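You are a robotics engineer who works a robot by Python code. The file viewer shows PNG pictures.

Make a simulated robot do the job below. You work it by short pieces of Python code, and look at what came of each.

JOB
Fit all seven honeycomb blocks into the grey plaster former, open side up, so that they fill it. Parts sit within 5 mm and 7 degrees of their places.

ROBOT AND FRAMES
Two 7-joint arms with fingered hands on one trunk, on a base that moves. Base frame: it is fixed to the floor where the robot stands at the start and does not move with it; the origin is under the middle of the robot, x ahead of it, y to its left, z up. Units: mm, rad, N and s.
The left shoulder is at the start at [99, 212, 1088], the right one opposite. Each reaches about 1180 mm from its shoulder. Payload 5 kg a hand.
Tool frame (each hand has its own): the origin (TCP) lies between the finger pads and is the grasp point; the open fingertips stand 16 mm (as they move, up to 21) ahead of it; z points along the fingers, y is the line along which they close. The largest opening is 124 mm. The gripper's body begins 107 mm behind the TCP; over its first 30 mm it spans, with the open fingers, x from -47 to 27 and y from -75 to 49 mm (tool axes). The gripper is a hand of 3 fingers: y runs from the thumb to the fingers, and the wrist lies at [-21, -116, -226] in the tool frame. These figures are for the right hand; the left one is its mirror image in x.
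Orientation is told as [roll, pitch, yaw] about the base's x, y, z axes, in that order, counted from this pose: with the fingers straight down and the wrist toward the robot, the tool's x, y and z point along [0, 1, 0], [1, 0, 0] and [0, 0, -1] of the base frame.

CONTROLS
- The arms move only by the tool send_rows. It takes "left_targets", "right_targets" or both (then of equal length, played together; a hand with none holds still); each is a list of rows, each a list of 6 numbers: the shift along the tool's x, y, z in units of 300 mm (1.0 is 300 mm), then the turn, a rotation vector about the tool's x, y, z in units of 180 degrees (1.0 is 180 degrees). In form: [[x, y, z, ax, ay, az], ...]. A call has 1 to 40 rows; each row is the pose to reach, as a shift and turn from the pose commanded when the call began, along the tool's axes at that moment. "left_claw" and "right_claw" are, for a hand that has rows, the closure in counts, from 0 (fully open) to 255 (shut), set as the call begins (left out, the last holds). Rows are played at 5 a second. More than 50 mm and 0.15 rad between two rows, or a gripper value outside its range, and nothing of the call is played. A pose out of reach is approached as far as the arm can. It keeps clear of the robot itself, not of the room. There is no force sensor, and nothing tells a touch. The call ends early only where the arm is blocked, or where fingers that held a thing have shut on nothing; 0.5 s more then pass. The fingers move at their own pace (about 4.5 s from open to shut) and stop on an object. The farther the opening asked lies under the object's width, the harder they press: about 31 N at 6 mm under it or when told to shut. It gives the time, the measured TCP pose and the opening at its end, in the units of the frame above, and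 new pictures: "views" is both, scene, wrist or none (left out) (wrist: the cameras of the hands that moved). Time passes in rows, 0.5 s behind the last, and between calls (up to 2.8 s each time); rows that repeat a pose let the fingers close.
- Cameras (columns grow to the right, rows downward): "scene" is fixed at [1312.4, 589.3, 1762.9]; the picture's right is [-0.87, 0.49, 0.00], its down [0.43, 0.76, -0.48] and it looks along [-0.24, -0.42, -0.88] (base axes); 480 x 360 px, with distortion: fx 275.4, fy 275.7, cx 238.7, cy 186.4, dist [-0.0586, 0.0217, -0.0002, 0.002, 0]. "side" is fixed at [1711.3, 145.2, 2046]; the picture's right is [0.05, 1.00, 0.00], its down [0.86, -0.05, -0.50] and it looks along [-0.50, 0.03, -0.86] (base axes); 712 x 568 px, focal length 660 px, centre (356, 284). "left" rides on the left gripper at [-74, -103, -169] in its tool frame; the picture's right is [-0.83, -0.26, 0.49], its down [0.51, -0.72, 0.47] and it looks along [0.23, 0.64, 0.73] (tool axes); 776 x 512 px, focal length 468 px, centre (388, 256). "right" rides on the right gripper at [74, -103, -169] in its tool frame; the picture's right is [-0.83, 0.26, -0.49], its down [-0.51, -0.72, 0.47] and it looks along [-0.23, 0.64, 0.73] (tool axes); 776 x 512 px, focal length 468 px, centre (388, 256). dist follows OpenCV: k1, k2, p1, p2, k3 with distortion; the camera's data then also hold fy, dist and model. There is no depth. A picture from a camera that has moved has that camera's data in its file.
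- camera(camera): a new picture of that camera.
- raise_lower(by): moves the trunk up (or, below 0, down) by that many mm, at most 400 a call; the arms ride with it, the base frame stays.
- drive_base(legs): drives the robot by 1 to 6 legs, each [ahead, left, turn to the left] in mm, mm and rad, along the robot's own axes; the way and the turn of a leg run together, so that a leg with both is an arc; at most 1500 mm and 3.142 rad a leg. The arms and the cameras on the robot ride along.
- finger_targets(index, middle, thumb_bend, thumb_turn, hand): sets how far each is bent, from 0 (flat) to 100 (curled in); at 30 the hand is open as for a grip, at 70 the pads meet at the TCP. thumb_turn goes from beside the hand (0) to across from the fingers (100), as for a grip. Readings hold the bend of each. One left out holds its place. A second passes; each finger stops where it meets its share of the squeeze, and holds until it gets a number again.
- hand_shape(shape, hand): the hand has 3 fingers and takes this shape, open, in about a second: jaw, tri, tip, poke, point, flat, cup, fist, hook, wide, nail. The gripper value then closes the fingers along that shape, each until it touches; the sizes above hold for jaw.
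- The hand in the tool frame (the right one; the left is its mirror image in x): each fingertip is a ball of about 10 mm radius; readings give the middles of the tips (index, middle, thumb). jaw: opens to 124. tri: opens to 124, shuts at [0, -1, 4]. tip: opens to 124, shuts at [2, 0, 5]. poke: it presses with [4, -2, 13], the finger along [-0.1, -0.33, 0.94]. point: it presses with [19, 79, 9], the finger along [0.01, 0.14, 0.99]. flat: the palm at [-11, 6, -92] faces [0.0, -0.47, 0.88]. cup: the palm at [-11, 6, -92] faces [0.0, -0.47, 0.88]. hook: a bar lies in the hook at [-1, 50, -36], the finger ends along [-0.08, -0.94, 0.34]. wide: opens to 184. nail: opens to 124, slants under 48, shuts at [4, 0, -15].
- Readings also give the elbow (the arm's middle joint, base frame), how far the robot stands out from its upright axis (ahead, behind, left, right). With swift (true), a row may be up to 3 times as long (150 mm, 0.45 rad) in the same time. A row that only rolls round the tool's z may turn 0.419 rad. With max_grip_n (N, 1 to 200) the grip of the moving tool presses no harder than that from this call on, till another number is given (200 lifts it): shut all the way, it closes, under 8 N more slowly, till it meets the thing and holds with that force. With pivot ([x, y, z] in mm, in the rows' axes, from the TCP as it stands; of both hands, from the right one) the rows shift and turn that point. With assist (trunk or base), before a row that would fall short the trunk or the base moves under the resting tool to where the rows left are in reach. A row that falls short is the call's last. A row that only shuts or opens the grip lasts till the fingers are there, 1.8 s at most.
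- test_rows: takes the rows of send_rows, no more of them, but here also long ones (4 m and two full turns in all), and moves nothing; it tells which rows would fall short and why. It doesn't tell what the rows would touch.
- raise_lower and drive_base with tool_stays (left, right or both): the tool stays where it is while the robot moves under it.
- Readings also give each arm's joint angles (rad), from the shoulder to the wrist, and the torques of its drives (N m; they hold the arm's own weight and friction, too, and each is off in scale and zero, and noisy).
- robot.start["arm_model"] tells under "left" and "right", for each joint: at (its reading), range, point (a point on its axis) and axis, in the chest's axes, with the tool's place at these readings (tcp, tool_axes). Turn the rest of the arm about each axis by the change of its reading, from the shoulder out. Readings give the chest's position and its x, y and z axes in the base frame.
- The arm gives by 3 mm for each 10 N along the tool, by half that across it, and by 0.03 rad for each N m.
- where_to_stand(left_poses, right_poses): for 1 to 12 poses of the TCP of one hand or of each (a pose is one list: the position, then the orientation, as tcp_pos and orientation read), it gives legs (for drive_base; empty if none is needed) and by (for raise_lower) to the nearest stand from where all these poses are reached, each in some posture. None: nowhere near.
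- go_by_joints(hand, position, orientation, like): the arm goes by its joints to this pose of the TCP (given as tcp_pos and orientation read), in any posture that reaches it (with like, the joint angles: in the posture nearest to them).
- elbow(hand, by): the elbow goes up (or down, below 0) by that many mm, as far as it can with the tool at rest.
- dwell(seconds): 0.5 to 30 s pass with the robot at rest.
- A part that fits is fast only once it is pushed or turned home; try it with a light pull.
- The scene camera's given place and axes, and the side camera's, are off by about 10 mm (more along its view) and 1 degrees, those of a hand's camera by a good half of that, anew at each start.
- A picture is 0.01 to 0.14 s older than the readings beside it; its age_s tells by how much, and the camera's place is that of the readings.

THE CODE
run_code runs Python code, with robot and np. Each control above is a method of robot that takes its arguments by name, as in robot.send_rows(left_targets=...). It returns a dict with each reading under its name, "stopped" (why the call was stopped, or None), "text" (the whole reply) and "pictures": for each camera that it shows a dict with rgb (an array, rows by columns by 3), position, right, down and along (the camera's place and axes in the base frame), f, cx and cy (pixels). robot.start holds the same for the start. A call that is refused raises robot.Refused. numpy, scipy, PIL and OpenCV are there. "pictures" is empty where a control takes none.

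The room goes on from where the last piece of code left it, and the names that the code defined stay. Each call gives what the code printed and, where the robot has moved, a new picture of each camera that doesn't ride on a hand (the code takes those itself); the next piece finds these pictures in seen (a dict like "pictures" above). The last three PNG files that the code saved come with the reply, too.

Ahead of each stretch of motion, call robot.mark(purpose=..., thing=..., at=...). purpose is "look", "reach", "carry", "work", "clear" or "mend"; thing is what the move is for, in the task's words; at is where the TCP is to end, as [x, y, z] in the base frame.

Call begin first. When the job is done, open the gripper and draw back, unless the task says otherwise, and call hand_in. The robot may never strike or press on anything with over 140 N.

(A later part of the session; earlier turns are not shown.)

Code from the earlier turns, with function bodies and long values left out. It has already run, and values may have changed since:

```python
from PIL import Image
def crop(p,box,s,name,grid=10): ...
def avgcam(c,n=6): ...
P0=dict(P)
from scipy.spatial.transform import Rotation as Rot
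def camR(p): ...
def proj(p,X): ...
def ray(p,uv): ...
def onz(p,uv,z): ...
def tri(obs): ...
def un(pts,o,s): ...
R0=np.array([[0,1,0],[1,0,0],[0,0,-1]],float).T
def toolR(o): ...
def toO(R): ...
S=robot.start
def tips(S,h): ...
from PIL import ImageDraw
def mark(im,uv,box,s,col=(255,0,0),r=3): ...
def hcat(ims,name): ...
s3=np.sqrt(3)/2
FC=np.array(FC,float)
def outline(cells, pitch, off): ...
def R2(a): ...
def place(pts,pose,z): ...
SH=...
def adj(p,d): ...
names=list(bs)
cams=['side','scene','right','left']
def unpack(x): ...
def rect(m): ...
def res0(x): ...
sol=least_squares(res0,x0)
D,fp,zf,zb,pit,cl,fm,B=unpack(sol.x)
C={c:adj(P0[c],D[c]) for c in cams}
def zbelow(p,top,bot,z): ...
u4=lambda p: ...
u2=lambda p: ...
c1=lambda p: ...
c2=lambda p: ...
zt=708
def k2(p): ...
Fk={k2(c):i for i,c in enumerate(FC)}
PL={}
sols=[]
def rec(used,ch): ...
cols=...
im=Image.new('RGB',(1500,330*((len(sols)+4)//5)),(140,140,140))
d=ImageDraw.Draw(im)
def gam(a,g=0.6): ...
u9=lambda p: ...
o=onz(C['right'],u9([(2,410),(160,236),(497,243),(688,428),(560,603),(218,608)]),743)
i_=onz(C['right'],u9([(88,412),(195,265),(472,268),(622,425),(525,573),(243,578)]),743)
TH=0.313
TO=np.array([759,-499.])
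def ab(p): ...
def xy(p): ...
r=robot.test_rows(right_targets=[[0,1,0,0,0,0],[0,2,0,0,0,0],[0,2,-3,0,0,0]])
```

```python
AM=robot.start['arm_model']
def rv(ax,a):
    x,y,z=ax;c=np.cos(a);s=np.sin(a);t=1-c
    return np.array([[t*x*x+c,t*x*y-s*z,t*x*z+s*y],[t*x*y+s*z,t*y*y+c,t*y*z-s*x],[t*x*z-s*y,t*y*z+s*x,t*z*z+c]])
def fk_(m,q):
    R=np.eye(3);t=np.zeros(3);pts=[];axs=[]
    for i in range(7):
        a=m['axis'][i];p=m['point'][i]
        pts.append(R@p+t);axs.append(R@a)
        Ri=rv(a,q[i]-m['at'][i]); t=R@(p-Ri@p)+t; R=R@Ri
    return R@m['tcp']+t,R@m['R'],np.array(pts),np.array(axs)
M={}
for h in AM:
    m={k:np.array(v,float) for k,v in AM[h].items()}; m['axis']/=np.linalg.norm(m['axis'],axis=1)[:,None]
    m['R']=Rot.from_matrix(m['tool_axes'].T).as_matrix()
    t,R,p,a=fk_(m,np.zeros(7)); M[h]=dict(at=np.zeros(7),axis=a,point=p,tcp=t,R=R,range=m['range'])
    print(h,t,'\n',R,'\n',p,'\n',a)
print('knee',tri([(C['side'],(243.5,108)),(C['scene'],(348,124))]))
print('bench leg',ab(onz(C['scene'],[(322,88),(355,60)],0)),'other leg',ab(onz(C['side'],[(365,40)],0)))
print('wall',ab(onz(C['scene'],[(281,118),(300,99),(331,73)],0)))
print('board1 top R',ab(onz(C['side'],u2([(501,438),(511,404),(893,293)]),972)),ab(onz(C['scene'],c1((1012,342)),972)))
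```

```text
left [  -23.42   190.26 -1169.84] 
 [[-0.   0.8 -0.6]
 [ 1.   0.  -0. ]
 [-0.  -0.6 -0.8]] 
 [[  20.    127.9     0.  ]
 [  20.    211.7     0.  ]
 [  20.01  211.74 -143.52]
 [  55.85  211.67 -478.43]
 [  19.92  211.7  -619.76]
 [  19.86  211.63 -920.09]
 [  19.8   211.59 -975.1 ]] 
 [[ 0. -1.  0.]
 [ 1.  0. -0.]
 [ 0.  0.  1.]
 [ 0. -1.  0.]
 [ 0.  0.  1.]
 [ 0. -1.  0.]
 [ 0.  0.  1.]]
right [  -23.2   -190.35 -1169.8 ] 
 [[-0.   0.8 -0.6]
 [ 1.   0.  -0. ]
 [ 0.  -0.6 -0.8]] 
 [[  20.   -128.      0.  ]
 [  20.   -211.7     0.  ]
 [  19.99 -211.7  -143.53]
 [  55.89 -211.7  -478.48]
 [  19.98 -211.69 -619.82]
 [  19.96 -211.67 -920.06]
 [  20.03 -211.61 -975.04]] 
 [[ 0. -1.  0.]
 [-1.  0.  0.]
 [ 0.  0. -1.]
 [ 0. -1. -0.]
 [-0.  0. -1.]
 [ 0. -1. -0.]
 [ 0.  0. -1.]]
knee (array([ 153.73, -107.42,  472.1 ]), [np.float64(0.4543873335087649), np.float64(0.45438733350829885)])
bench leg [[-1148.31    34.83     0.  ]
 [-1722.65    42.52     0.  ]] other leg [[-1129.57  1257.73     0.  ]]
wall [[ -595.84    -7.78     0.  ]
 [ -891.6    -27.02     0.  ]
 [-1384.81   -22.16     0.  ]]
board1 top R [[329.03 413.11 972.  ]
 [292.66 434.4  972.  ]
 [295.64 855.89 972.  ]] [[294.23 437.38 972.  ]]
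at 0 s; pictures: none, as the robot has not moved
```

```python
def RX(a): a=np.asarray(a,float);c,s=np.cos(a),np.sin(a);o=np.ones_like(a);z=0*o;return np.moveaxis(np.array([[o,z,z],[z,c,-s],[z,s,c]]),(0,1),(-2,-1))
def RY(a): a=np.asarray(a,float);c,s=np.cos(a),np.sin(a);o=np.ones_like(a);z=0*o;return np.moveaxis(np.array([[c,z,s],[z,o,z],[-s,z,c]]),(0,1),(-2,-1))
def RZ(a): a=np.asarray(a,float);c,s=np.cos(a),np.sin(a);o=np.ones_like(a);z=0*o;return np.moveaxis(np.array([[c,-s,z],[s,c,z],[z,z,o]]),(0,1),(-2,-1))
T_=lambda A:np.swapaxes(A,-1,-2)
UE=np.array([35.9,0,-478.45]);FW=np.array([-35.95,0,-441.6])
SG={'left':1,'right':-1}
WT={h:M[h]['R'].T@(M[h]['point'][5]-M[h]['tcp']) for h in M}
RNG=M['left']['range']
def ik(h,ch,pos,R,sw):
    # ch=(pos,R) chest; sw swivel (0 = elbow down, + = outward/up)
    s=SG[h]; sw=np.atleast_1d(sw); S0=np.array([20,s*211.7,0])
    w=ch[1].T@(pos+R@WT[h]-ch[0])-S0; d=np.linalg.norm(w)
    l1,l2=np.linalg.norm(UE),np.linalg.norm(FW); c=(d*d-l1*l1-l2*l2)/(2*l1*l2)
    if c>0.9995: return None
    q4=np.arccos(c)+np.arctan2(35.9,478.45)+np.arctan2(35.95,441.6)
    w0=UE+RY(-q4)@FW; n0=w0/np.linalg.norm(w0); e0=UE-n0*(UE@n0); e0/=np.linalg.norm(e0)
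    n=w/d; ref=np.array([-0.7,0,-0.7]); ref=ref-n*(ref@n); ref/=np.linalg.norm(ref); o=s*np.cross(n,ref)
    e=np.cos(sw)[:,None]*ref+np.sin(sw)[:,None]*o
    Rs=np.stack([np.tile(n,(len(sw),1)),e,np.cross(n,e)],-1)@np.array([n0,e0,np.cross(n0,e0)])
    out=[]
    for br in (0,1):
        b=np.arcsin(np.clip(-Rs[:,1,2],-1,1)); a=np.arctan2(Rs[:,0,2],Rs[:,2,2]); g=np.arctan2(Rs[:,1,0],Rs[:,1,1])
        if br: b=s*np.pi-b;a=a+np.pi;g=g+np.pi
        Rw=T_(Rs@RY(-q4))@ch[1].T@R@M[h]['R'].T
        for fl in (0,1):
            be=np.arccos(np.clip(Rw[:,2,2],-1,1)); al=np.arctan2(Rw[:,1,2],Rw[:,0,2]); ga=np.arctan2(Rw[:,2,1],-Rw[:,2,0])
            if fl: be=-be;al=al+np.pi;ga=ga+np.pi
            q=np.stack([-a,s*b,s*g,np.full(len(sw),q4),s*al,-be,s*ga],1); out.append((q+np.pi)%(2*np.pi)-np.pi)
    return np.array(out)
def chest(S): return (np.array(S['chest position']),Rot.from_matrix(np.array(S['chest axes']).T).as_matrix())
def sew(h,ch,q):
    q=np.atleast_2d(q);s=SG[h];S0=np.array([20,s*211.7,0]);Rs=RY(-q[:,0])@RX(s*q[:,1])@RZ(s*q[:,2])
    E=S0+Rs@UE;Rf=Rs@RY(-q[:,3]);W=E+Rf@FW;Rt=ch[1]@Rf@RZ(s*q[:,4])@RY(-q[:,5])@RZ(s*q[:,6])@M[h]['R']
    f=lambda p:p@ch[1].T+ch[0]
    return f(S0),f(E),f(W),f(W)-Rt@WT[h],Rt
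def swivel(h,ch,q):
    S_,E,W,_,_=sew(h,(np.zeros(3),np.eye(3)),q); n=(W[0]-S_);n/=np.linalg.norm(n);ref=np.array([-0.7,0,-0.7]); ref=ref-n*(ref@n); ref/=np.linalg.norm(ref); o=SG[h]*np.cross(n,ref)
    return np.arctan2((E[0]-S_)@o,(E[0]-S_)@ref)
def dseg(p,a,b):
    a=np.array(a,float);b=np.array(b,float);t=np.clip((p-a)@(b-a)/((b-a)@(b-a)),0,1);return np.linalg.norm(p-a-t[...,None]*(b-a),axis=-1)
CY={'funnel':(398,249,42,795),'pot':(503,1059,76,812),'stick':(460,1054,15,870),'post':(287,1012,35,830),'knob':(720,521,25,778),'w1':(539,850,32,745),'w2':(689,836,28,745)}
def dists(X):
    p=ab(X);A,Bb,Z=p[...,0],p[...,1],p[...,2];o={}
    o['wall']=Bb+20
    o['table']=np.hypot(np.maximum(-A,0),np.maximum(Z-704,0))
    for n,(a0,a1,a2,b0,b1) in {'board1':(134,298,360,432,858),'board2':(363,533,590,318,744)}.items():
        az=p[...,[0,2]]
        d1=np.hypot(dseg(az,(a0,704),(a1,976)),np.maximum(0,np.maximum(b0-Bb,Bb-b1)))
        d2=np.hypot(dseg(az,(a2,704),(a1-30,925)),np.maximum(0,np.maximum(b0+75-Bb,Bb-b1+75)))
        o[n]=np.minimum(d1,d2)
    for n,(a,b,r,t) in CY.items(): o[n]=np.hypot(np.maximum(np.hypot(A-a,Bb-b)-r,0),np.maximum(Z-t,0))
    return o
HS=np.array([(21,-116,-226,60),(21,-83,-182,42),(15,-55,-145,38),(10,-25,-105,38),(5,5,-85,32),(-74,-103,-169,25),(-30,-95,-180,20),(5,35,-50,26),(-5,-45,-55,18),(-12,-52,-100,24)],float)
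def spheres(h,ch,q):
    S_,E,W,Pt,Rt=sew(h,ch,q); L=[];r=[]
    for t,rr in [(0,105),(.2,80),(.4,62),(.6,58),(.8,55),(1,72)]: L.append(S_+(E-S_)*t);r.append(rr)
    for t,rr in [(.2,60),(.4,76),(.55,78),(.7,72),(.85,55)]: L.append(E+(W-E)*t);r.append(rr)
    for x in HS: L.append(Pt+Rt@(x[:3]*[SG[h],1,1]));r.append(x[3])
    return np.stack(L,1),np.array(r)
def clear(h,ch,q,why=False):
    X,r=spheres(h,ch,q); o=dists(X)
    Xc=(X-ch[0])@ch[1]; db=np.minimum(dseg(Xc,(0,0,-550),(0,0,-50))-120,dseg(Xc,(30,0,200),(30,0,260))-140); db[:,:3]=999; o['self']=db+30
    o['table']=o['table']+40
    A=np.stack([v-r for v in o.values()],1)
    if why:
        i=np.unravel_index(A.argmin(),A.shape); return round(A.min()),list(o)[i[1]],int(i[2]),int(i[0])
    return A.min((1,2))
def jm(q): return np.minimum(q-RNG[:,0],RNG[:,1]-q).min(-1)
for h in M:
    q=np.array(S[h+'_joint angles']); sw=swivel(h,chest(S),q); print(sw,ik(h,chest(S),np.array(S[h+'_tcp_pos']),toolR(S[h+'_orientation']),sw)[0],q,clear(h,chest(S),q,True))
SOL=sols[0]; OWN={i:n for n in SOL for i in SOL[n]}
# edge pinches
def grasps(n):
    out=[];cells=FC[list(SOL[n])];mem={k2(c) for c in cells};cog=cells.mean(0);seen_=set()
    for c in cells:
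        for k in range(6):
            a=k*np.pi/3;nn=np.array([np.cos(a),np.sin(a)]);mid=c+nn/2
            for sg in(1,-1):
                t=sg*np.array([-nn[1],nn[0]]);e1,e2=k2(mid+t*s3),k2(mid-t*s3)
                if (e1,e2) in seen_:continue
                seen_.add((e1,e2))
                both=k2(c+nn) in mem
                if not(both or(e1 in mem and e2 in mem)):continue
                need=[('in' if e in mem else OWN.get(Fk.get(e),'rim')) for e in(e2,e1)]
                for kk,c0 in PL[n][SOL[n]]:
                    loc=(mid-FC[c0])@R2(kk*np.pi/3)*42; ya=np.arctan2(t[1],t[0])-kk*np.pi/3
                    out.append(dict(n=n,loc=loc,ya=ya,k=kk,c0=c0,need=need,cells=(Fk.get(e2),Fk.get(e1)),off=round(abs((cog-mid)@nn)*42)))
    return out
wrap=lambda a:(a+np.pi)%(2*np.pi)-np.pi
def target(g,fp_=None):
    f=fp if fp_ is None else fp_
    return np.r_[place(FC[g['c0']]*42,f,0)[0,:2],f[2]+g['k']*np.pi/3]
def gpose(g,pose,z): return place(g['loc'],pose,z)[0],wrap(pose[2]+g['ya'])
SW=np.radians(np.arange(-20,181,10))
def best(h,ch,p,yaw):
    Q=ik(h,ch,p,RZ(yaw)@R0,SW)
    if Q is None:return None
    ok=(jm(Q)>0.1).any(0); c=clear(h,ch,Q[0]); c[~ok]=-200
    return c
def standch(a,b,hd,z=1386,x=0,pitch=0.05):
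    R=RZ(TH+np.radians(hd)); return (xy([a,b,z])+R@[x,0,0],R@RY(pitch))
def show(h,ch):
  for n in names:
    for g in grasps(n):
        s=''
        for pose,z in((B[n],734),(target(g),745)):
            p,y=gpose(g,pose,z);c=best(h,ch,p,y)
            s+=' | phi %4d '%np.degrees(wrap(y-TH))+('far' if c is None else '%4d '%c.max()+''.join('x' if v<-150 else '-' if v<10 else 'o' if v<30 else 'O' for v in c))
        if 'far' not in s: print(n,g['cells'],g['need'],g['off'],g['k'],s)
show('left',standch(-215,420,-40))
```

```text
xxxxo--oOOOOOxxxx
tan (12, 1) ['orange', 'black'] 16 3  | phi  -65   38 OOo------oOOOOOOxxxxx | phi   87   74 xxxxxxxxxxxxOOOOOxxxx
tan (11, 7) ['in', 'in'] 5 3  | phi -125   36 Oo-----------ooOxxxxx | phi   27   92 xx---xxxxxxxxxOOOxxxx
tan (7, 11) ['in', 'in'] 5 3  | phi   54  -36 x----------------xxxx | phi -152   77 xxxOOOoo----oOOOxxxxx
brown (None, 15) ['rim', 'blue'] 0 4  | phi  -42   -1 ---------------xxxxxx | phi -152   30 xxx-------oOOOOxxxxxx
brown (15, None) ['blue', 'rim'] 0 1  | phi  -42   -1 ---------------xxxxxx | phi   27   32 xx-oOOOxxxx-OOOOOxxxx
brown (10, 21) ['in', 'in'] 10 4  | phi   17   30 Ooo----------oooxxxxx | phi  -92   33 --oo---------oOxxxxxx
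brown (21, 10) ['in', 'in'] 10 1  | phi   17   45 Oo-----------ooOxxxxx | phi   87   32 xxxxxxxxxxxxOOOOOxxxx
brown (15, None) ['blue', 'rim'] 31 1  | phi -102   15 -------------oooxxxxx | phi  -32   66 x--OOOOOo---oOOOxxxxx
brown (16, 5) ['in', 'in'] 10 1  | phi   17   30 Ooo----------oooxxxxx | phi   87   51 xxxxxxxxxxxxOOOOOxxxx
brown (5, 16) ['in', 'in'] 10 4  | phi   17   45 Oo-----------ooOxxxxx | phi  -92   19 -o-----------ooxxxxxx
brown (None, 4) ['rim', 'blue'] 32 4  | phi -102   15 -------------oooxxxxx | phi  147   28 xxxxxxxx--ooooooxxxxx
blue (14, 3) ['orange', 'black'] 21 1  | phi   54  -19 ---------------xxxxxx | phi   87   70 xxxxxxxxxxxxOOOOOxxxx
blue (14, 3) ['orange', 'black'] 21 3  | phi  -65   26 ------------oooxxxxxx | phi   87   70 xxxxxxxxxxxxOOOOOxxxx
blue (3, 14) ['black', 'orange'] 21 1  | phi -125   21 ----------oooooxxxxxx | phi  -92   49 --OOOOoo------oxxxxxx
blue (3, 14) ['black', 'orange'] 21 5  | phi   -5  -29 ---------------xxxxxx | phi  -92   49 --OOOOoo------oxxxxxx
blue (15, 4) ['in', 'in'] 21 1  | phi   54    0 ---------------xxxxxx | phi   87   69 xxxxxxxxxxxxOOOOOxxxx
blue (15, 4) ['in', 'in'] 21 3  | phi  -65    6 --------------xxxxxxx | phi   87   69 xxxxxxxxxxxxOOOOOxxxx
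blue (4, 15) ['in', 'in'] 21 5  | phi   -5  -25 --------------xxxxxxx | phi  -92   27 --ooo---------oxxxxxx
blue (10, 3) ['brown', 'black'] 21 3  | phi   -5  -29 ---------------xxxxxx | phi  147   67 xxxxxxxx---OOOOOxxxxx
blue (10, 3) ['brown', 'black'] 21 5  | phi -125   21 ----------oooooxxxxxx | phi  147   67 xxxxxxxx---OOOOOxxxxx
blue (3, 10) ['black', 'brown'] 21 1  | phi  -65   26 ------------oooxxxxxx | phi  -32   68 x-oOOOOOOOoooOOxxxxxx
blue (3, 10) ['black', 'brown'] 21 5  | phi   54  -19 ---------------xxxxxx | phi  -32   68 x-oOOOOOOOoooOOxxxxxx
blue (4, 8) ['in', 'in'] 21 3  | phi   54    0 ---------------xxxxxx | phi -152   49 xxx---------oOOxxxxxx
blue (4, 8) ['in', 'in'] 21 5  | phi  -65    6 --------------xxxxxxx | phi -152   49 xxx---------oOOxxxxxx
blue (8, 4) ['in', 'in'] 21 1  | phi   -5  -25 --------------xxxxxxx | phi   27   92 xx-oOOxxxxxxoOOOOxxxx
blue (8, 15) ['in', 'in'] 21 1  | phi  -65    6 --------------xxxxxxx | phi  -32   98 x--OOOOOOooooOOOxxxxx
blue (8, 15) ['in', 'in'] 21 5  | phi   54    0 ---------------xxxxxx | phi  -32   98 x--OOOOOOooooOOOxxxxx
blue (15, 8) ['in', 'in'] 21 3  | phi   -5  -25 --------------xxxxxxx | phi  147   87 xxxxxxxx---OOOOOxxxxx
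blue (14, 10) ['orange', 'brown'] 21 1  | phi   -5  -29 ---------------xxxxxx | phi   27   73 xx--OOxxxxxxOOOOOxxxx
blue (14, 10) ['orange', 'brown'] 21 3  | phi -125   21 ----------oooooxxxxxx | phi   27   73 xx--OOxxxxxxOOOOOxxxx
blue (10, 14) ['brown', 'orange'] 21 3  | phi   54  -19 ---------------xxxxxx | phi -152   72 xxx--------oOOOOxxxxx
blue (10, 14) ['brown', 'orange'] 21 5  | phi  -65   26 ------------oooxxxxxx | phi -152   72 xxx--------oOOOOxxxxx
green (22, 13) ['in', 'orange'] 0 1  | phi  -22    9 --------xxxxx---xxxxx | phi   87    0 xxxxxxxxxxxx------xxx
green (22, 13) ['in', 'orange'] 0 3  | phi -142   31 xxxx-oOOOOOOOxxxxxxxx | phi   87    0 xxxxxxxxxxxx------xxx
green (22, 13) ['in', 'orange'] 0 5  | phi   97   34 ----------ooOxxxxxxxx | phi   87    0 xxxxxxxxxxxx------xxx
green (13, 22) ['orange', 'in'] 0 1  | phi  157   13 xxxxxx-ooooooxxxxxxxx | phi  -92   80 x--OOOOOoo--ooOOxxxxx
green (13, 22) ['orange', 'in'] 0 3  | phi   37  -56 --------xxxxx-xxxxxxx | phi  -92   80 x--OOOOOoo--ooOOxxxxx
green (13, 22) ['orange', 'in'] 0 5  | phi  -82   41 -oOOOOOOOxxxxxOxxxxxx | phi  -92   80 x--OOOOOoo--ooOOxxxxx
green (None, 19) ['rim', 'in'] 0 1  | phi  -82   41 -oOOOOOOOxxxxxOxxxxxx | phi   27   18 xxx--xxxxxxxxoooooxxx
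green (None, 19) ['rim', 'in'] 0 3  | phi  157   13 xxxxxx-ooooooxxxxxxxx | phi   27   18 xxx--xxxxxxxxoooooxxx
green (None, 19) ['rim', 'in'] 0 5  | phi   37  -56 --------xxxxx-xxxxxxx | phi   27   18 xxx--xxxxxxxxoooooxxx
green (19, None) ['in', 'rim'] 0 1  | phi   97   34 ----------ooOxxxxxxxx | phi -152  105 xxxOOOo----oOOOOxxxxx
green (19, None) ['in', 'rim'] 0 3  | phi  -22    9 --------xxxxx---xxxxx | phi -152  105 xxxOOOo----oOOOOxxxxx
green (19, None) ['in', 'rim'] 0 5  | phi -142   31 xxxx-oOOOOOOOxxxxxxxx | phi -152  105 xxxOOOo----oOOOOxxxxx
green (18, 23) ['in', 'white'] 0 1  | phi -142   31 xxxx-oOOOOOOOxxxxxxxx | phi  -32  104 xx--OOOOOo-ooOOOOxxxx
green (18, 23) ['in', 'white'] 0 3  | phi   97   34 ----------ooOxxxxxxxx | phi  -32  105 xx--OOOOOo-ooOOOOxxxx
green (18, 23) ['in', 'white'] 0 5  | phi  -22    9 --------xxxxx---xxxxx | phi  -32  105 xx--OOOOOo-ooOOOOxxxx
green (23, 18) ['white', 'in'] 0 1  | phi   37  -56 --------xxxxx-xxxxxxx | phi  147   16 xxxxxxxxo-oooooooxxxx
green (23, 18) ['white', 'in'] 0 3  | phi  -82   41 -oOOOOOOOxxxxxOxxxxxx | phi  147   16 xxxxxxxxo-oooooooxxxx
green (23, 18) ['white', 'in'] 0 5  | phi  157   13 xxxxxx-ooooooxxxxxxxx | phi  147   16 xxxxxxxxo-oooooooxxxx
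white (None, 21) ['rim', 'brown'] 21 3  | phi   -8   -2 ---------------xxxxxx | phi   87  -40 xxxxxxxxxxxx-----xxxx
white (21, None) ['brown', 'rim'] 21 0  | phi   -8   -8 ----------------xxxxx | phi  -92   73 x-OOo-------oOOOxxxxx
white (20, None) ['orange', 'rim'] 21 0  | phi   -8   -2 ---------------xxxxxx | phi  -92   75 x-oOOoo-----oOOOxxxxx
white (None, 20) ['rim', 'orange'] 21 3  | phi   -8   -8 ----------------xxxxx | phi   87  -38 xxxxxxxxxxxx------xxx
orange (7, 18) ['tan', 'green'] 37 2  | phi   88   38 ----------oooOOxxxxxx | phi  -92   91 x-oOOOOOOooooOOOxxxxx
orange (15, 19) ['blue', 'green'] 26 2  | phi   28  -41 -------------xxxxxxxx | phi -152  100 xxxOo------oOOOOxxxxx
orange (19, 8) ['green', 'blue'] 5 2  | phi  -91   27 ---------ooooooxxxxxx | phi   87   35 xxxxxxxxxxxxOOOOOxxxx
orange (8, 19) ['blue', 'green'] 5 2  | phi   88   21 ------------ooxxxxxxx | phi  -92   72 x-OOOOOoo----ooxxxxxx
orange (20, 13) ['in', 'in'] 0 2  | phi  -31   -6 -------------xxxxxxxx | phi  147   52 xxxxxxxx--oOOOOOOxxxx
black (6, None) ['tan', 'rim'] 42 0  | phi  173   41 xxxxxxOOOOoooooxxxxxx | phi   87  105 xxxxxxxxxxxxOOOOOxxxx
black (6, None) ['tan', 'rim'] 42 3  | phi   -6   40 xOOOOOOOOOOOOOxxxxxxx | phi   87  105 xxxxxxxxxxxxOOOOOxxxx
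black (None, 6) ['rim', 'tan'] 42 0  | phi   -6   33 ---oOOOOOOOOOOOxxxxxx | phi  -92   97 x-OOOOOOOOOOOOOxxxxxx
black (None, 6) ['rim', 'tan'] 42 3  | phi  173   30 xxxxxxOOOOOOooxxxxxxx | phi  -92   97 x-OOOOOOOOOOOOOxxxxxx
black (7, None) ['tan', 'rim'] 0 0  | phi  173   34 xxxxxxOOOOOoooxxxxxxx | phi   87  105 xxxxxxxxxxxxOOOOOxxxx
black (7, None) ['tan', 'rim'] 0 3  | phi   -6   44 -oOOOOOOOOOOOOOxxxxxx | phi   87  105 xxxxxxxxxxxxOOOOOxxxx
black (None, 7) ['rim', 'tan'] 0 0  | phi   -6   44 -oOOOOOOOOOOOOOxxxxxx | phi  -92   64 --OOOOOOOOooooOxxxxxx
black (None, 7) ['rim', 'tan'] 0 3  | phi  173   34 xxxxxxOOOOOoooxxxxxxx | phi  -92   64 --OOOOOOOOooooOxxxxxx
black (8, None) ['blue', 'rim'] 42 0  | phi  173   30 xxxxxxOOOOOOooxxxxxxx | phi   87  105 xxxxxxxxxxxxOOOOOxxxx
black (8, None) ['blue', 'rim'] 42 3  | phi   -6   33 ---oOOOOOOOOOOOxxxxxx | phi   87  105 xxxxxxxxxxxxOOOOOxxxx
black (None, 8) ['rim', 'blue'] 42 0  | phi   -6   40 xOOOOOOOOOOOOOxxxxxxx | phi  -92   34 --OOOOOOooo--ooxxxxxx
black (None, 8) ['rim', 'blue'] 42 3  | phi  173   41 xxxxxxOOOOoooooxxxxxx | phi  -92   34 --OOOOOOooo--ooxxxxxx
at 0 s; pictures: none, as the robot has not moved
```

```python
for h in M:
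    q=np.array(S[h+'_joint angles']); sw=swivel(h,chest(S),q); print(sw,ik(h,chest(S),np.array(S[h+'_tcp_pos']),toolR(S[h+'_orientation']),sw)[:2,0],q,clear(h,chest(S),q,True))
def G(n,cells,k): return [g for g in grasps(n) if g['cells']==cells and g['k']==k][0]
gw=dict(n='white',loc=np.array([42.,0]),ya=np.pi,k=3,c0=25,cells=(23,25))
cand=[G('orange',(19,8),2),G('blue',(3,10),1),G('blue',(8,15),1),G('black',(None,7),0),G('tan',(11,7),3),G('green',(None,19),1),G('green',(18,23),1),gw,G('brown',(10,21),4),G('brown',(21,10),1),G('brown',(16,5),1)]
def rep(ch,cand):
    for g in cand:
        s=''
        for pose,z in((B[g['n']],738),(target(g),748)):
            p,y=gpose(g,pose,z);c=best('left',ch,p,y)
            if c is None: s+=' | far';continue
            c[:8]-=100;i=c.argmax();Q=ik('left',ch,p,RZ(y)@R0,SW[i])[:,0]; c[:8]+=100
            s+=' | %4d '%np.degrees(wrap(y-TH))+''.join('x' if v<-150 else '-' if v<10 else 'o' if v<30 else 'O' for v in c)+' %s q4 %.2f'%(clear('left',ch,Q[0],True)[:3],Q[0,3])
        print(g['n'],g['cells'],s)
for st in [(-215,420,-40),(-215,480,-40),(-200,450,-25),(-220,500,-60)]:
    print(st);rep(standch(*st),cand)
```

```text
-0.8835971758948774 [[ 1.3   0.64 -0.17  2.22  0.72 -2.01  0.55]
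 [ 1.3   0.64 -0.17  2.22 -2.42  2.01 -2.59]] [ 1.3   0.65 -0.17  2.23  0.72 -2.01  0.55] (66, 'board1', 18, 0)
-0.9196154358713324 [[ 1.1   0.83  0.06  2.42  0.93 -2.    0.62]
 [ 1.1   0.83  0.06  2.42 -2.21  2.   -2.53]] [ 1.1   0.82  0.06  2.42  0.93 -2.    0.61] (36, 'wall', 5, 0)
(-215, 420, -40)
orange (19, 8)  |  -91 ---------oooooOxxxxxx (31, 'board2', 9) q4 0.53 |   87 xxxxxxxxxxxxOOOOOxxxx (35, 'wall', 11) q4 1.65
blue (3, 10)  |  -65 ------------oooxxxxxx (30, 'board2', 9) q4 0.98 |  -32 x-oOOOOOOOoooOOxxxxxx (52, 'board1', 8) q4 2.10
blue (8, 15)  |  -65 --------------xxxxxxx (8, 'board2', 16) q4 1.13 |  -32 x--OOOOOOooooOOOxxxxx (73, 'board1', 8) q4 2.07
black (None, 7)  |   -6 -oOOOOOOOOOOOOOxxxxxx (46, 'board1', 18) q4 2.34 |  -92 --OOOOOOOOoooOOxxxxxx (53, 'board1', 8) q4 2.14
tan (11, 7)  | -125 Oo-----------ooOxxxxx (33, 'board2', 9) q4 0.93 |   27 xx---xxxxxxxxxOOOxxxx (93, 'wall', 16) q4 1.96
green (None, 19)  |  -82 -oOOOOOOOxxxxxOxxxxxx (44, 'stick', 12) q4 1.30 |   27 xxx--xxxxxxxxoooooxxx (19, 'wall', 16) q4 1.80
green (18, 23)  | -142 xxxx-oOOOOOOOxxxxxxxx (34, 'stick', 16) q4 1.23 |  -32 xx--OOOOOo-oOOOOOxxxx (108, 'table', 18) q4 1.99
white (23, 25)  | far |   -2 xx--OOOOO--oOOOOOxxxx (40, 'wall', 16) q4 1.82
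brown (10, 21)  |   17 Ooo----------ooOxxxxx (31, 'board2', 9) q4 0.86 |  -92 --oo---------oOxxxxxx (35, 'board1', 9) q4 1.88
brown (21, 10)  |   17 Oo-----------ooOxxxxx (35, 'board2', 9) q4 1.05 |   87 xxxxxxxxxxxxOOOOOxxxx (32, 'wall', 11) q4 1.54
brown (16, 5)  |   17 Ooo----------ooOxxxxx (31, 'board2', 9) q4 0.86 |   87 xxxxxxxxxxxxOOOOOxxxx (51, 'funnel', 18) q4 1.59
(-215, 480, -40)
orange (19, 8)  |  -91 -------ooooOOOOxxxxxx (41, 'board2', 9) q4 0.65 |   87 xxxxxxxxxxxxOOOOOOxxx (35, 'wall', 11) q4 1.50
blue (3, 10)  |  -65 ------------oooxxxxxx (27, 'board2', 9) q4 0.93 |  -32 x--OOOOOOoooooOOxxxxx (55, 'board1', 9) q4 2.01
blue (8, 15)  |  -65 ---------------xxxxxx (8, 'board2', 16) q4 1.08 |  -32 x--OOOOOO--ooOOOxxxxx (69, 'board1', 8) q4 1.98
black (None, 7)  |   -6 ---oOOOOOOOOOOOxxxxxx (34, 'self', 11) q4 2.32 |  -92 x-OOOOOOOoooooOxxxxxx (41, 'board1', 8) q4 2.07
tan (11, 7)  | -125 Ooo----------oooxxxxx (26, 'board2', 9) q4 0.74 |   27 xxx--xxxxxxxxxOOOOxxx (93, 'wall', 16) q4 1.84
green (None, 19)  |  -82 oOOOOOOOOxxxxOOxxxxxx (44, 'stick', 12) q4 1.43 |   27 xxx--xxxxxxxxoooooxxx (19, 'wall', 16) q4 1.66
green (18, 23)  | -142 xxxxoOOOOOOOOxxxxxxxx (34, 'stick', 16) q4 1.34 |  -32 xx--OOOOOo-oOOOOOxxxx (108, 'table', 18) q4 1.88
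white (23, 25)  | far |   -2 xx--OOOOOo-oOOOOOxxxx (40, 'wall', 16) q4 1.69
brown (10, 21)  |   17 ooo----------oooxxxxx (24, 'board2', 9) q4 0.64 |  -92 --o----------ooOxxxxx (45, 'board1', 9) q4 1.79
brown (21, 10)  |   17 Oo-----------oooxxxxx (29, 'board2', 9) q4 0.89 |   87 xxxxxxxxxxxxOOOOOxxxx (32, 'wall', 11) q4 1.39
brown (16, 5)  |   17 ooo----------oooxxxxx (24, 'board2', 9) q4 0.64 |   87 xxxxxxxxxxxxOOOOOxxxx (51, 'funnel', 18) q4 1.45
(-200, 450, -25)
orange (19, 8)  |  -91 ------------oooxxxxxx (15, 'board2', 8) q4 0.33 |   87 xxxxxxxxxxxxxOOOOOxxx (35, 'wall', 11) q4 1.46
blue (3, 10)  |  -65 --------------ooxxxxx (16, 'board2', 9) q4 0.77 |  -32 xx--OOOOOOOoooOOOxxxx (67, 'board1', 8) q4 1.98
blue (8, 15)  |  -65 ----------------xxxxx (8, 'board2', 16) q4 0.95 |  -32 xx--OOOOOOOooOOOOxxxx (77, 'board1', 8) q4 1.94
black (None, 7)  |   -6 ----oOOOOOOOOOOxxxxxx (31, 'self', 11) q4 2.31 |  -92 x--OOOOOOOOooOOOxxxxx (61, 'board1', 9) q4 2.03
tan (11, 7)  | -125 OOOooooooooooooooxxxx (28, 'board2', 9) q4 0.54 |   27 xxx---xxxxxxxxOOOOxxx (93, 'wall', 16) q4 1.82
green (None, 19)  |  -82 oOOOOOOOOOOOOxxxxxxxx (44, 'stick', 12) q4 1.37 |   27 xxxx--xxxxxxxxoooooxx (19, 'wall', 16) q4 1.63
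green (18, 23)  | -142 xxxxxoOOOOOOOxxxxxxxx (34, 'stick', 16) q4 1.26 |  -32 xxx--OOOOOOooOOOOOxxx (108, 'table', 18) q4 1.85
white (23, 25)  | far |   -2 xxx--oOOOOOoOOOOOOxxx (40, 'wall', 16) q4 1.65
brown (10, 21)  |   17 Oooooooooooooooooxxxx (26, 'board2', 9) q4 0.34 |  -92 x--oo---------ooOxxxx (42, 'board1', 9) q4 1.74
brown (21, 10)  |   17 OOOoo-ooooooooooOxxxx (32, 'board2', 9) q4 0.73 |   87 xxxxxxxxxxxxxOOOOOxxx (32, 'wall', 11) q4 1.33
brown (16, 5)  |   17 Oooooooooooooooooxxxx (26, 'board2', 9) q4 0.34 |   87 xxxxxxxxxxxxxOOOOOxxx (51, 'funnel', 18) q4 1.39
(-220, 500, -60)
orange (19, 8)  |  -91 ------ooOOOOOOOxxxxxx (56, 'board2', 9) q4 0.83 |   87 xxxxxxxxxxxOOOOOxxxxx (35, 'wall', 11) q4 1.64
blue (3, 10)  |  -65 ----------ooOOxxxxxxx (42, 'board2', 9) q4 1.12 |  -32 --OOOOOo---ooOOxxxxxx (56, 'board1', 9) q4 2.11
blue (8, 15)  |  -65 -------------xxxxxxxx (8, 'board2', 16) q4 1.25 |  -32 x-OOOOO----ooOOxxxxxx (75, 'board1', 8) q4 2.07
black (None, 7)  |   -6 --oOOOOOOOOxxxxxxxxxx (32, 'self', 11) q4 2.34 |  -92 -OOOOOOOo--oooxxxxxxx (26, 'board1', 9) q4 2.16
tan (11, 7)  | -125 ------------ooOxxxxxx (35, 'board2', 9) q4 1.03 |   27 xx-xxxxxxxxxxOOOOxxxx (93, 'wall', 16) q4 1.93
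green (None, 19)  |  -82 oOOOOOxxxxxxxxxxxOxxx (44, 'stick', 12) q4 1.43 |   27 xx-xxxxxxxxxoooooxxxx (19, 'wall', 16) q4 1.77
green (18, 23)  | -142 xxx-oOOxxxxxxxxOOxxxx (34, 'stick', 16) q4 1.37 |  -32 x--OOOO---ooOOOOxxxxx (108, 'table', 18) q4 1.98
white (23, 25)  | far |   -2 x--OOOo---oOOOOOxxxxx (40, 'wall', 16) q4 1.81
brown (10, 21)  |   17 ------------ooOxxxxxx (34, 'board2', 9) q4 0.96 |  -92 oo----------oOxxxxxxx (42, 'board1', 9) q4 1.91
brown (21, 10)  |   17 ------------ooOxxxxxx (36, 'board2', 9) q4 1.13 |   87 xxxxxxxxxxxOOOOOxxxxx (32, 'wall', 11) q4 1.54
brown (16, 5)  |   17 ------------ooOxxxxxx (34, 'board2', 9) q4 0.96 |   87 xxxxxxxxxxOOOOOOxxxxx (51, 'funnel', 18) q4 1.60
at 0 s; pictures: none, as the robot has not moved
```

```python
def jpath(h,ch,q0,q1,n=21):
    Q=q0+(q1-q0)*np.linspace(0,1,n)[:,None]; _,E,W,Pt,Rt=sew(h,ch,Q)
    print('clear',clear(h,ch,Q,True),'dev',dseg(Pt,Pt[0],Pt[-1]).max().round(),'minz',Pt[:,2].min().round())
    return Q,E,Pt,Rt
ch=chest(S); q0=np.array(S['right_joint angles'])
for pos in [(30,-310,260),(60,-300,350)]:
  for sw in [0,.2]:
    Q=ik('right',ch,np.array(pos,float),R0,sw)[:,0]; q1=Q[np.abs(Q-q0).sum(1).argmin()]; print(pos,sw,q1,jm(q1))
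    Q,E,Pt,_=jpath('right',ch,q0,q1,11); print(np.c_[ab(E),ab(Pt)].round()[::2])
```

```text
(30, -310, 260) 0 [-0.5   0.06  0.2   1.76  1.66 -0.18 -1.56] 0.46056396186909737
clear (36, 'wall', 5, 0) dev 225.0 minz 260.0
[[-477.   88.  814. -122.  219.  932.]
 [-545.  165.  723.  -98.  286.  784.]
 [-647.  260.  673. -115.  345.  644.]
 [-763.  366.  678. -184.  376.  501.]
 [-871.  473.  741. -344.  384.  355.]
 [-947.  572.  853. -635.  404.  260.]]
(30, -310, 260) 0.2 [-0.52  0.21  0.07  1.76 -0.62  0.04  0.84] 0.607681352612965
clear (36, 'wall', 5, 0) dev 277.0 minz 260.0
[[-477.   88.  814. -122.  219.  932.]
 [-550.  156.  731.  -55.  194.  787.]
 [-654.  239.  687.  -78.  167.  608.]
 [-772.  331.  694. -197.  178.  434.]
 [-882.  423.  755. -391.  254.  307.]
 [-963.  509.  865. -635.  404.  260.]]
(60, -300, 350) 0 [-0.62  0.04  0.22  2.03  0.98 -0.24 -0.86] 0.4397056305607184
clear (36, 'wall', 5, 0) dev 207.0 minz 350.0
[[-477.   88.  814. -122.  219.  932.]
 [-552.  169.  720.  -99.  277.  785.]
 [-664.  269.  673. -127.  330.  642.]
 [-789.  380.  690. -213.  366.  508.]
 [-899.  489.  770. -370.  388.  398.]
 [-968.  588.  902. -604.  405.  350.]]
(60, -300, 350) 0.2 [-0.64  0.2   0.11  2.03  0.28 -0.13 -0.05] 0.4798897095875172
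clear (36, 'wall', 5, 0) dev 218.0 minz 350.0
[[-477.   88.  814. -122.  219.  932.]
 [-558.  159.  729.  -87.  249.  782.]
 [-673.  246.  689. -117.  277.  623.]
 [-799.  340.  707. -221.  308.  476.]
 [-911.  434.  787. -391.  349.  375.]
 [-986.  518.  916. -604.  405.  350.]]
at 0 s; pictures: none, as the robot has not moved
```

```python
from scipy.interpolate import CubicSpline,PchipInterpolator
CMD={}; LOG=[]
def sync(h): CMD[h]=(np.array(S[h+'_tcp_pos'],float),toolR(S[h+'_orientation']))
for h in M: CMD[h]=(np.array(S[h+'_tcp_pos'],float),R0.copy())
def rows(h,poses):
    p0,Rc=CMD[h]
    return [[*map(float,Rc.T@(np.array(p)-p0)/300),*map(float,Rot.from_matrix(Rc.T@R).as_rotvec()/np.pi)] for p,R in poses]
def status(h):
    q=np.array(S[h+'_joint angles'])
    print('t',S['t'],'stop',S['stopped'],'tcp',np.array(S[h+'_tcp_pos']),'ab',ab(S[h+'_tcp_pos']).round(),'o',S[h+'_orientation'],'err',np.array(S[h+'_tcp_pos'])-CMD[h][0],'gap',S[h+'_finger_gap'])
    print('  q',q,'sw %.0f'%np.degrees(swivel(h,chest(S),q)),'elbow',ab(S[h+'_elbow']).round(),'chest',ab(S['chest position']).round(),'pitch %.3f'%np.arccos(min(1,S['chest axes'][2][2])),clear(h,chest(S),q,True))
def upd(r):
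    global S
    S=r; LOG.append({k:v for k,v in r.items() if k!='pictures'}); return r
def send(h,poses,**kw):
    r=upd(robot.send_rows(**{h+'_targets':rows(h,poses)},**kw))
    CMD[h]=(np.array(poses[-1][0],float),poses[-1][1]); status(h)
    if r['stopped'] or 'short' in r['text']: print(r['text'])
    return r
def jac(h,ch,q):
    t,R,p,a=fk_(M[h],q); return ch[0]+ch[1]@t,ch[1]@R,np.r_[ch[1]@np.cross(a,t-p).T/1000,ch[1]@a.T]
def simrows(h,ch,q,poses,sub=4):
    Q=[];q=np.array(q,float);p0,R0_,_=jac(h,ch,q)
    for p,R in poses:
        dr=Rot.from_matrix(R@R0_.T).as_rotvec()
        for t in np.arange(1,sub+1)/sub:
            pt=p0+(p-p0)*t;Rt=Rot.from_rotvec(dr*t).as_matrix()@R0_
            for it in range(3):
                pc,Rc,J=jac(h,ch,q); e=np.r_[(pt-pc)/1000,Rot.from_matrix(Rt@Rc.T).as_rotvec()]
                dq=J.T@np.linalg.solve(J@J.T+1e-5*np.eye(6),e)
                bad=((q+dq<RNG[:,0])|(q+dq>RNG[:,1]))
                if bad.any(): J=J*(~bad); dq=J.T@np.linalg.solve(J@J.T+1e-4*np.eye(6),e)
                q=q+dq
        Q.append(q);p0,R0_=np.array(p),R
    return np.array(Q)
def path(h,wps,step=42,astep=.13,ease=True):
    # wps: list of (pos, R); smooth curve from the commanded pose
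    Ps=np.array([CMD[h][0]]+[w[0] for w in wps],float); Os=np.array([toO(CMD[h][1])]+[toO(w[1]) for w in wps]); Os[:,2]=np.unwrap(Os[:,2])
    V=np.c_[Ps/step,Os/astep]; nr=lambda d:np.maximum(np.linalg.norm(d[:,:3],axis=1),np.linalg.norm(d[:,3:],axis=1))
    t=np.r_[0,np.cumsum(nr(np.diff(V,axis=0))+1e-6)]; f=PchipInterpolator(t,V); tt=np.linspace(0,t[-1],600); s=np.r_[0,np.cumsum(nr(np.diff(f(tt),axis=0))+1e-9)]
    n=max(1,int(np.ceil(s[-1]+(1.3 if ease else 0)))); w=np.ones(n)
    if ease and n>=3: w[0]=.55;w[-1]=.4;w[-2]=.8 if n>3 else 1
    Vs=f(np.interp(np.cumsum(w)/w.sum()*s[-1],s,tt))
    return [(v[:3]*step,toolR(v[3:]*astep)) for v in Vs]
def preview(h,poses,every=3,test=True):
    ch=chest(S);Q=simrows(h,ch,S[h+'_joint angles'],poses)
    for i in sorted(set(list(range(0,len(Q),every))+[len(Q)-1])):
        print(i,ab(poses[i][0]).round(),'phi %.0f'%np.degrees(wrap(toO(poses[i][1])[2]-TH)),Q[i],'sw %.0f'%np.degrees(swivel(h,ch,Q[i])),clear(h,ch,Q[i],True)[:3],'jm %.2f'%jm(Q[i]))
    print('worst',clear(h,ch,Q,True),'n',len(poses))
    if test: print(robot.test_rows(**{h+'_targets':rows(h,poses)})['text'].split('\n')[0])
    return Q
ps=path('right',[((545,-300,790),R0),((440,-285,590),R0),((270,-295,440),R0),((60,-310,360),R0)])
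Q=preview('right',ps,2)
```

```text
0 [-123.  223.  912.] phi -18 [ 1.04  0.81  0.06  2.44  0.9  -1.97  0.61] sw -44 (43, 'wall', 5) jm 0.04
2 [-132.  245.  836.] phi -18 [ 0.83  0.78  0.05  2.49  0.75 -1.84  0.59] sw -12 (72, 'wall', 5) jm 0.02
4 [-151.  262.  760.] phi -18 [ 0.61  0.75  0.04  2.51  0.6  -1.68  0.56] sw 9 (106, 'wall', 5) jm 0.00
6 [-180.  278.  687.] phi -18 [ 0.39  0.72  0.03  2.51  0.45 -1.5   0.55] sw 20 (139, 'wall', 5) jm 0.00
8 [-218.  295.  618.] phi -18 [ 0.17  0.68  0.02  2.5   0.31 -1.32  0.54] sw 25 (180, 'wall', 5) jm 0.01
10 [-265.  310.  555.] phi -18 [-0.02  0.62  0.01  2.46  0.19 -1.12  0.52] sw 27 (222, 'wall', 5) jm 0.05
12 [-321.  325.  499.] phi -18 [-0.19  0.57  0.01  2.4   0.09 -0.92  0.51] sw 27 (218, 'self', 3) jm 0.11
14 [-384.  340.  451.] phi -18 [-0.34  0.51  0.02  2.33 -0.   -0.72  0.51] sw 25 (206, 'self', 3) jm 0.18
16 [-452.  357.  414.] phi -18 [-0.47  0.44  0.03  2.25 -0.08 -0.53  0.51] sw 23 (195, 'self', 3) jm 0.26
18 [-524.  375.  383.] phi -18 [-0.57  0.36  0.05  2.16 -0.14 -0.34  0.5 ] sw 21 (184, 'self', 3) jm 0.35
20 [-592.  391.  363.] phi -18 [-0.65  0.3   0.08  2.07 -0.19 -0.16  0.49] sw 18 (173, 'self', 8) jm 0.44
21 [-607.  395.  360.] phi -18 [-0.67  0.28  0.08  2.05 -0.2  -0.13  0.49] sw 17 (171, 'self', 8) jm 0.46
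worst (43, 'wall', 5, 0) n 22
right hand would fall short: row 5, 6, 7, 8, 9 (row 5: joint 4 at its end (1 is at the shoulder); short by 21.0 mm and 0.0 rad; another posture of the arm reaches the last pose; with assist the robot looks for a place from which the rows are in reach)
at 0 s; pictures: scene, side
```

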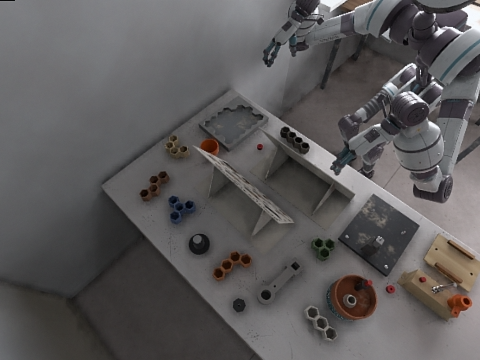

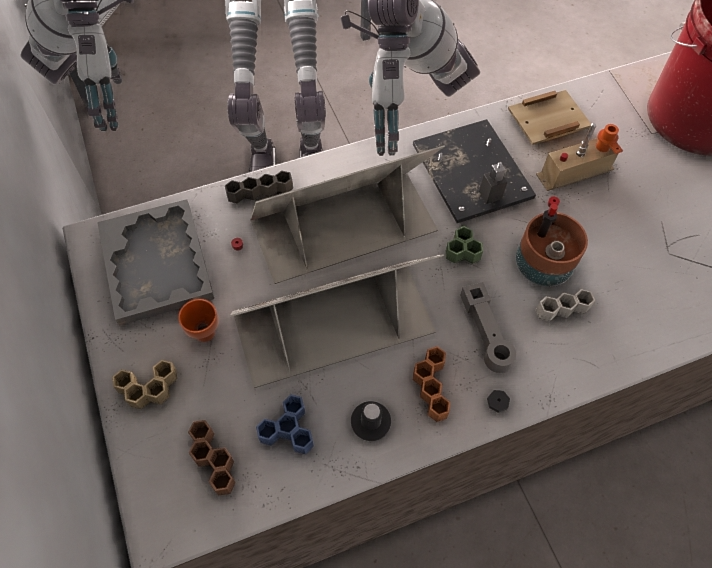

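```python
ps=path('right',[((530,-300,790),toolR([0,.25,0])),((420,-290,560),toolR([0,.45,0])),((240,-300,390),toolR([0,.45,0])),((20,-320,290),toolR([0,.4,0]))],step=46)
Q=preview('right',ps,3)
```

```text
0 [-126.  225.  910.] phi -18 [ 1.07  0.81  0.04  2.42  0.92 -2.01  0.62] sw -45 (40, 'wall', 5) jm 0.00
3 [-159.  261.  782.] phi -18 [ 0.84  0.79 -0.05  2.42  0.84 -1.96  0.64] sw 2 (72, 'wall', 5) jm 0.05
6 [-207.  284.  656.] phi -18 [ 0.57  0.77 -0.1   2.38  0.71 -1.81  0.61] sw 23 (105, 'wall', 5) jm 0.14
9 [-273.  308.  539.] phi -18 [ 0.3   0.75 -0.14  2.32  0.55 -1.58  0.57] sw 32 (141, 'wall', 5) jm 0.19
12 [-366.  332.  441.] phi -18 [ 0.02  0.73 -0.15  2.27  0.37 -1.3   0.56] sw 36 (181, 'wall', 5) jm 0.25
15 [-475.  360.  364.] phi -18 [-0.23  0.68 -0.15  2.17  0.21 -1.01  0.56] sw 37 (223, 'wall', 5) jm 0.34
18 [-597.  387.  307.] phi -18 [-0.44  0.59 -0.13  2.04  0.04 -0.7   0.58] sw 35 (227, 'self', 3) jm 0.47
20 [-648.  398.  290.] phi -18 [-0.51  0.54 -0.12  1.97 -0.03 -0.56  0.58] sw 34 (219, 'self', 3) jm 0.54
worst (40, 'wall', 5, 0) n 21
every row is in reach
at 0 s; pictures: scene, side
```

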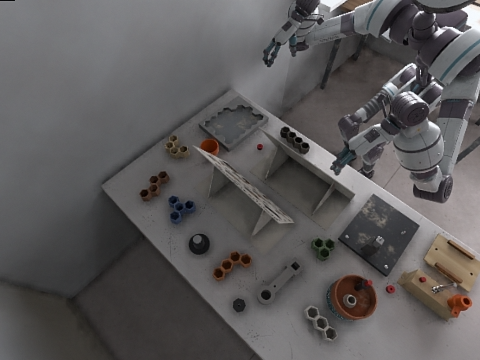

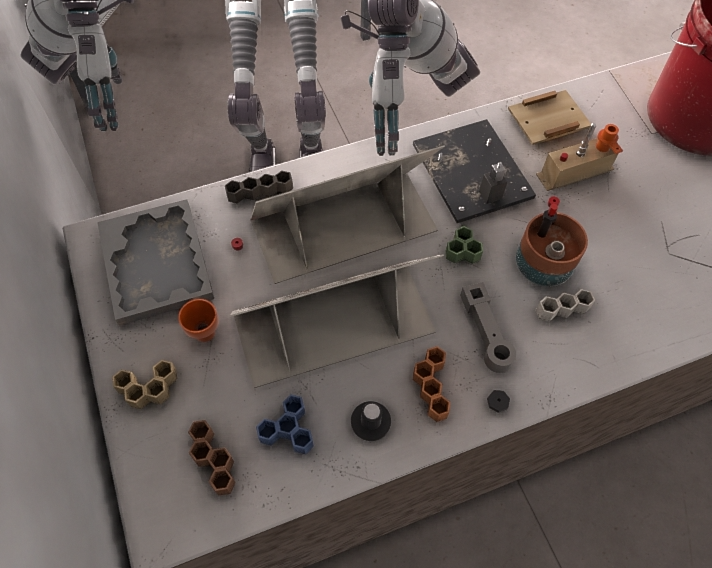

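```python
robot.mark(purpose='clear',thing='right arm, away from the wall before stepping to the table',at=[20,-320,290])
r=send('right',ps,right_claw=170); print(r['text'])
```

```text
t 1.8 stop stopped in row 3 (right hand): the arm was blocked; the commanded pose is now the measured one tcp [ 567.3 -319.8  896.8] ab [-127.  230.  897.] o [-0.004, 0.07, -0.002] err [547.3   0.2 606.8] gap 45.2
  q [ 1.05  0.87 -0.01  2.42  0.94 -1.96  0.67] sw -36 elbow [-500.   82.  818.] chest [-490.  683. 1100.] pitch 0.629 (29, 'wall', 5, 0)
t: 1.8
left_tcp_pos: [673.6, 278.2, 929.7]
left_orientation: [-0.002, 0.001, 0.001]
left_finger_gap: 123.6
left_shape: jaw
left_bend: [30.0, 30.0, 30.0, 97.0]
left_fingertips: [[-8.0, 71.1, 4.2], [15.6, 71.7, 4.8], [0.4, -71.9, 2.1]]
left_joint angles: [1.297, 0.648, -0.169, 2.225, 0.719, -2.007, 0.55]
left_joint torques: [30.14, 12.78, 7.88, 2.75, -0.83, 0.61, 0.19]
left_elbow: [363.8, 497.6, 806.9]
right_tcp_pos: [567.3, -319.8, 896.8]
right_orientation: [-0.004, 0.07, -0.002]
right_finger_gap: 45.2
right_shape: jaw
right_bend: [57.0, 56.0, 55.0, 100.0]
right_fingertips: [[8.2, 30.3, 4.3], [-16.0, 31.9, 4.4], [-0.6, -32.9, 2.9]]
right_joint angles: [1.049, 0.866, -0.005, 2.423, 0.942, -1.96, 0.667]
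right_joint torques: [20.55, 18.03, 10.64, 3.82, -0.84, 0.96, 0.13]
right_elbow: [258.2, -575.3, 818.2]
right joints allow a turn about the tool's z of: [1.92, -4.014]
trunk travel left (down, up): [-277.0, 286.0]
robot x, y, heading: [0.7, 1.3, 0.006]
stands out: [769.0, 297.0, 588.0, 673.0]
chest position: [82.2, 0.3, 1099.8]
chest axes: [[0.8085, 0.0, -0.5885], [0.0, 1.0, 0.0], [0.5885, 0.0, 0.8085]]
stopped in row 3 (right hand): the arm was blocked; the commanded pose is now the measured one
t: 1.8
left_tcp_pos: [673.6, 278.2, 929.7]
left_orientation: [-0.002, 0.001, 0.001]
left_finger_gap: 123.6
left_shape: jaw
left_bend: [30.0, 30.0, 30.0, 97.0]
left_fingertips: [[-8.0, 71.1, 4.2], [15.6, 71.7, 4.8], [0.4, -71.9, 2.1]]
left_joint angles: [1.297, 0.648, -0.169, 2.225, 0.719, -2.007, 0.55]
left_joint torques: [30.14, 12.78, 7.88, 2.75, -0.83, 0.61, 0.19]
left_elbow: [363.8, 497.6, 806.9]
right_tcp_pos: [567.3, -319.8, 896.8]
right_orientation: [-0.004, 0.07, -0.002]
right_finger_gap: 45.2
right_shape: jaw
right_bend: [57.0, 56.0, 55.0, 100.0]
right_fingertips: [[8.2, 30.3, 4.3], [-16.0, 31.9, 4.4], [-0.6, -32.9, 2.9]]
right_joint angles: [1.049, 0.866, -0.005, 2.423, 0.942, -1.96, 0.667]
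right_joint torques: [20.55, 18.03, 10.64, 3.82, -0.84, 0.96, 0.13]
right_elbow: [258.2, -575.3, 818.2]
right joints allow a turn about the tool's z of: [1.92, -4.014]
trunk travel left (down, up): [-277.0, 286.0]
robot x, y, heading: [0.7, 1.3, 0.006]
stands out: [769.0, 297.0, 588.0, 673.0]
chest position: [82.2, 0.3, 1099.8]
chest axes: [[0.8085, 0.0, -0.5885], [0.0, 1.0, 0.0], [0.5885, 0.0, 0.8085]]
stopped in row 3 (right hand): the arm was blocked; the commanded pose is now the measured one
at 2 s; pictures: scene, side
```

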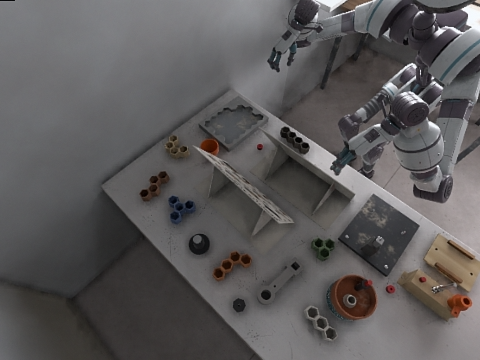

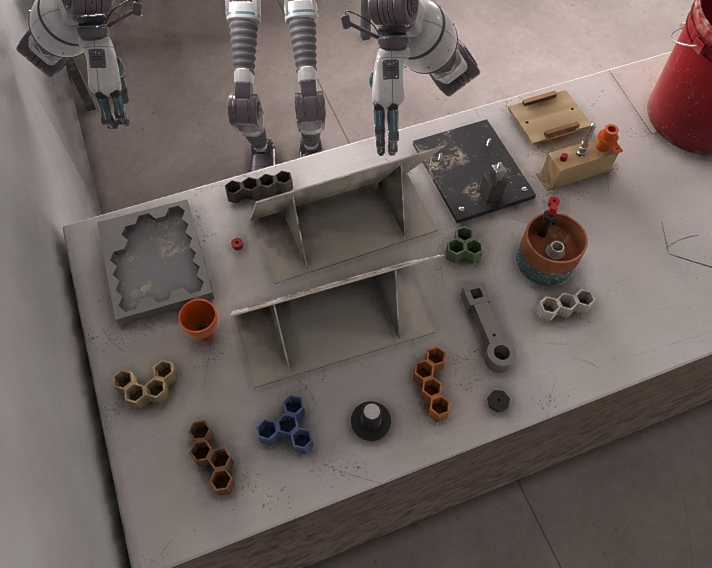

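```python
sync('right')
def spheres(h,ch,q):
    S_,E,W,Pt,Rt=sew(h,ch,q); L=[];r=[]
    for t,rr in [(0,110),(.2,85),(.4,65),(.6,62),(.8,60),(1,96)]: L.append(S_+(E-S_)*t);r.append(rr)
    for t,rr in [(.2,65),(.4,78),(.55,80),(.7,72),(.85,55)]: L.append(E+(W-E)*t);r.append(rr)
    for x in HS: L.append(Pt+Rt@(x[:3]*[SG[h],1,1]));r.append(x[3])
    return np.stack(L,1),np.array(r)
def send(h,poses,**kw):
    r=upd(robot.send_rows(**{h+'_targets':rows(h,poses)},**kw))
    CMD[h]=(np.array(poses[-1][0],float),poses[-1][1]); status(h)
    if r['stopped']: sync(h)
    for l in r['text'].split('\n'):
        if 'short' in l or 'touch' in l or 'hold' in l: print(l)
    return r
ch=chest(S); q0=np.array(S['right_joint angles']); L=[]
for x in (-40,0,40):
 for y in (-280,-320):
  for z in (330,380,430):
   for pt in (0,.3,.6):
    for yw in (0,.5,1):
     for sw in (0,.15,.3):
      Q=ik('right',ch,np.array((x,y,z),float),toolR([0,pt,yw]),sw)[:,0]; q1=Q[np.abs(Q-q0).sum(1).argmin()]
      if jm(q1)<.15: continue
      Q=q0+(q1-q0)*np.linspace(0,1,21)[:,None]; _,E,W,Pt,Rt=sew('right',ch,Q); X,r_=spheres('right',ch,Q)
      L.append(((dists(X)['table']-r_).min(),dseg(Pt,Pt[0],Pt[-1]).max(),x,y,z,pt,yw,sw,q1))
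L=[l for l in L if l[1]<185]; L.sort(key=lambda l:-l[0])
for l in L[:12]: print(np.array(l[:8]),l[8])
```

```text
[ 117.89  170.45  -40.   -320.    430.      0.      1.      0.3 ] [-0.82  0.27  0.35  2.11  1.54 -0.76 -1.95]
[ 117.39  142.53   40.   -320.    430.      0.      1.      0.  ] [-0.6   0.1   0.48  2.17  1.31 -1.06 -1.77]
[ 117.26  169.29  -40.   -320.    430.      0.      1.      0.15] [-0.77  0.15  0.42  2.11  1.48 -0.89 -1.96]
[ 117.1   167.45  -40.   -320.    430.      0.      1.      0.  ] [-0.72  0.04  0.5   2.11  1.42 -1.03 -1.98]
[ 117.09  154.91    0.   -320.    430.      0.      1.      0.  ] [-0.66  0.07  0.49  2.14  1.36 -1.04 -1.87]
[ 116.68  157.82    0.   -320.    430.      0.      1.      0.3 ] [-0.77  0.3   0.35  2.14  1.46 -0.77 -1.82]
[ 116.67  156.69    0.   -320.    430.      0.      1.      0.15] [-0.72  0.18  0.42  2.14  1.41 -0.9  -1.84]
[ 116.46  144.15   40.   -320.    430.      0.      1.      0.15] [-0.66  0.21  0.41  2.17  1.35 -0.92 -1.73]
[ 115.94  145.16   40.   -320.    430.      0.      1.      0.3 ] [-0.71  0.33  0.34  2.17  1.39 -0.79 -1.69]
[ 115.29  169.78  -40.   -280.    430.      0.      1.      0.3 ] [-0.83  0.26  0.27  2.15  1.45 -0.69 -1.9 ]
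[ 115.01  168.95  -40.   -280.    430.      0.      1.      0.15] [-0.79  0.14  0.34  2.15  1.41 -0.83 -1.93]
[ 114.93  167.63  -40.   -280.    430.      0.      1.      0.  ] [-0.75  0.02  0.42  2.15  1.37 -0.96 -1.96]
at 2 s; pictures: none, as the robot has not moved
```

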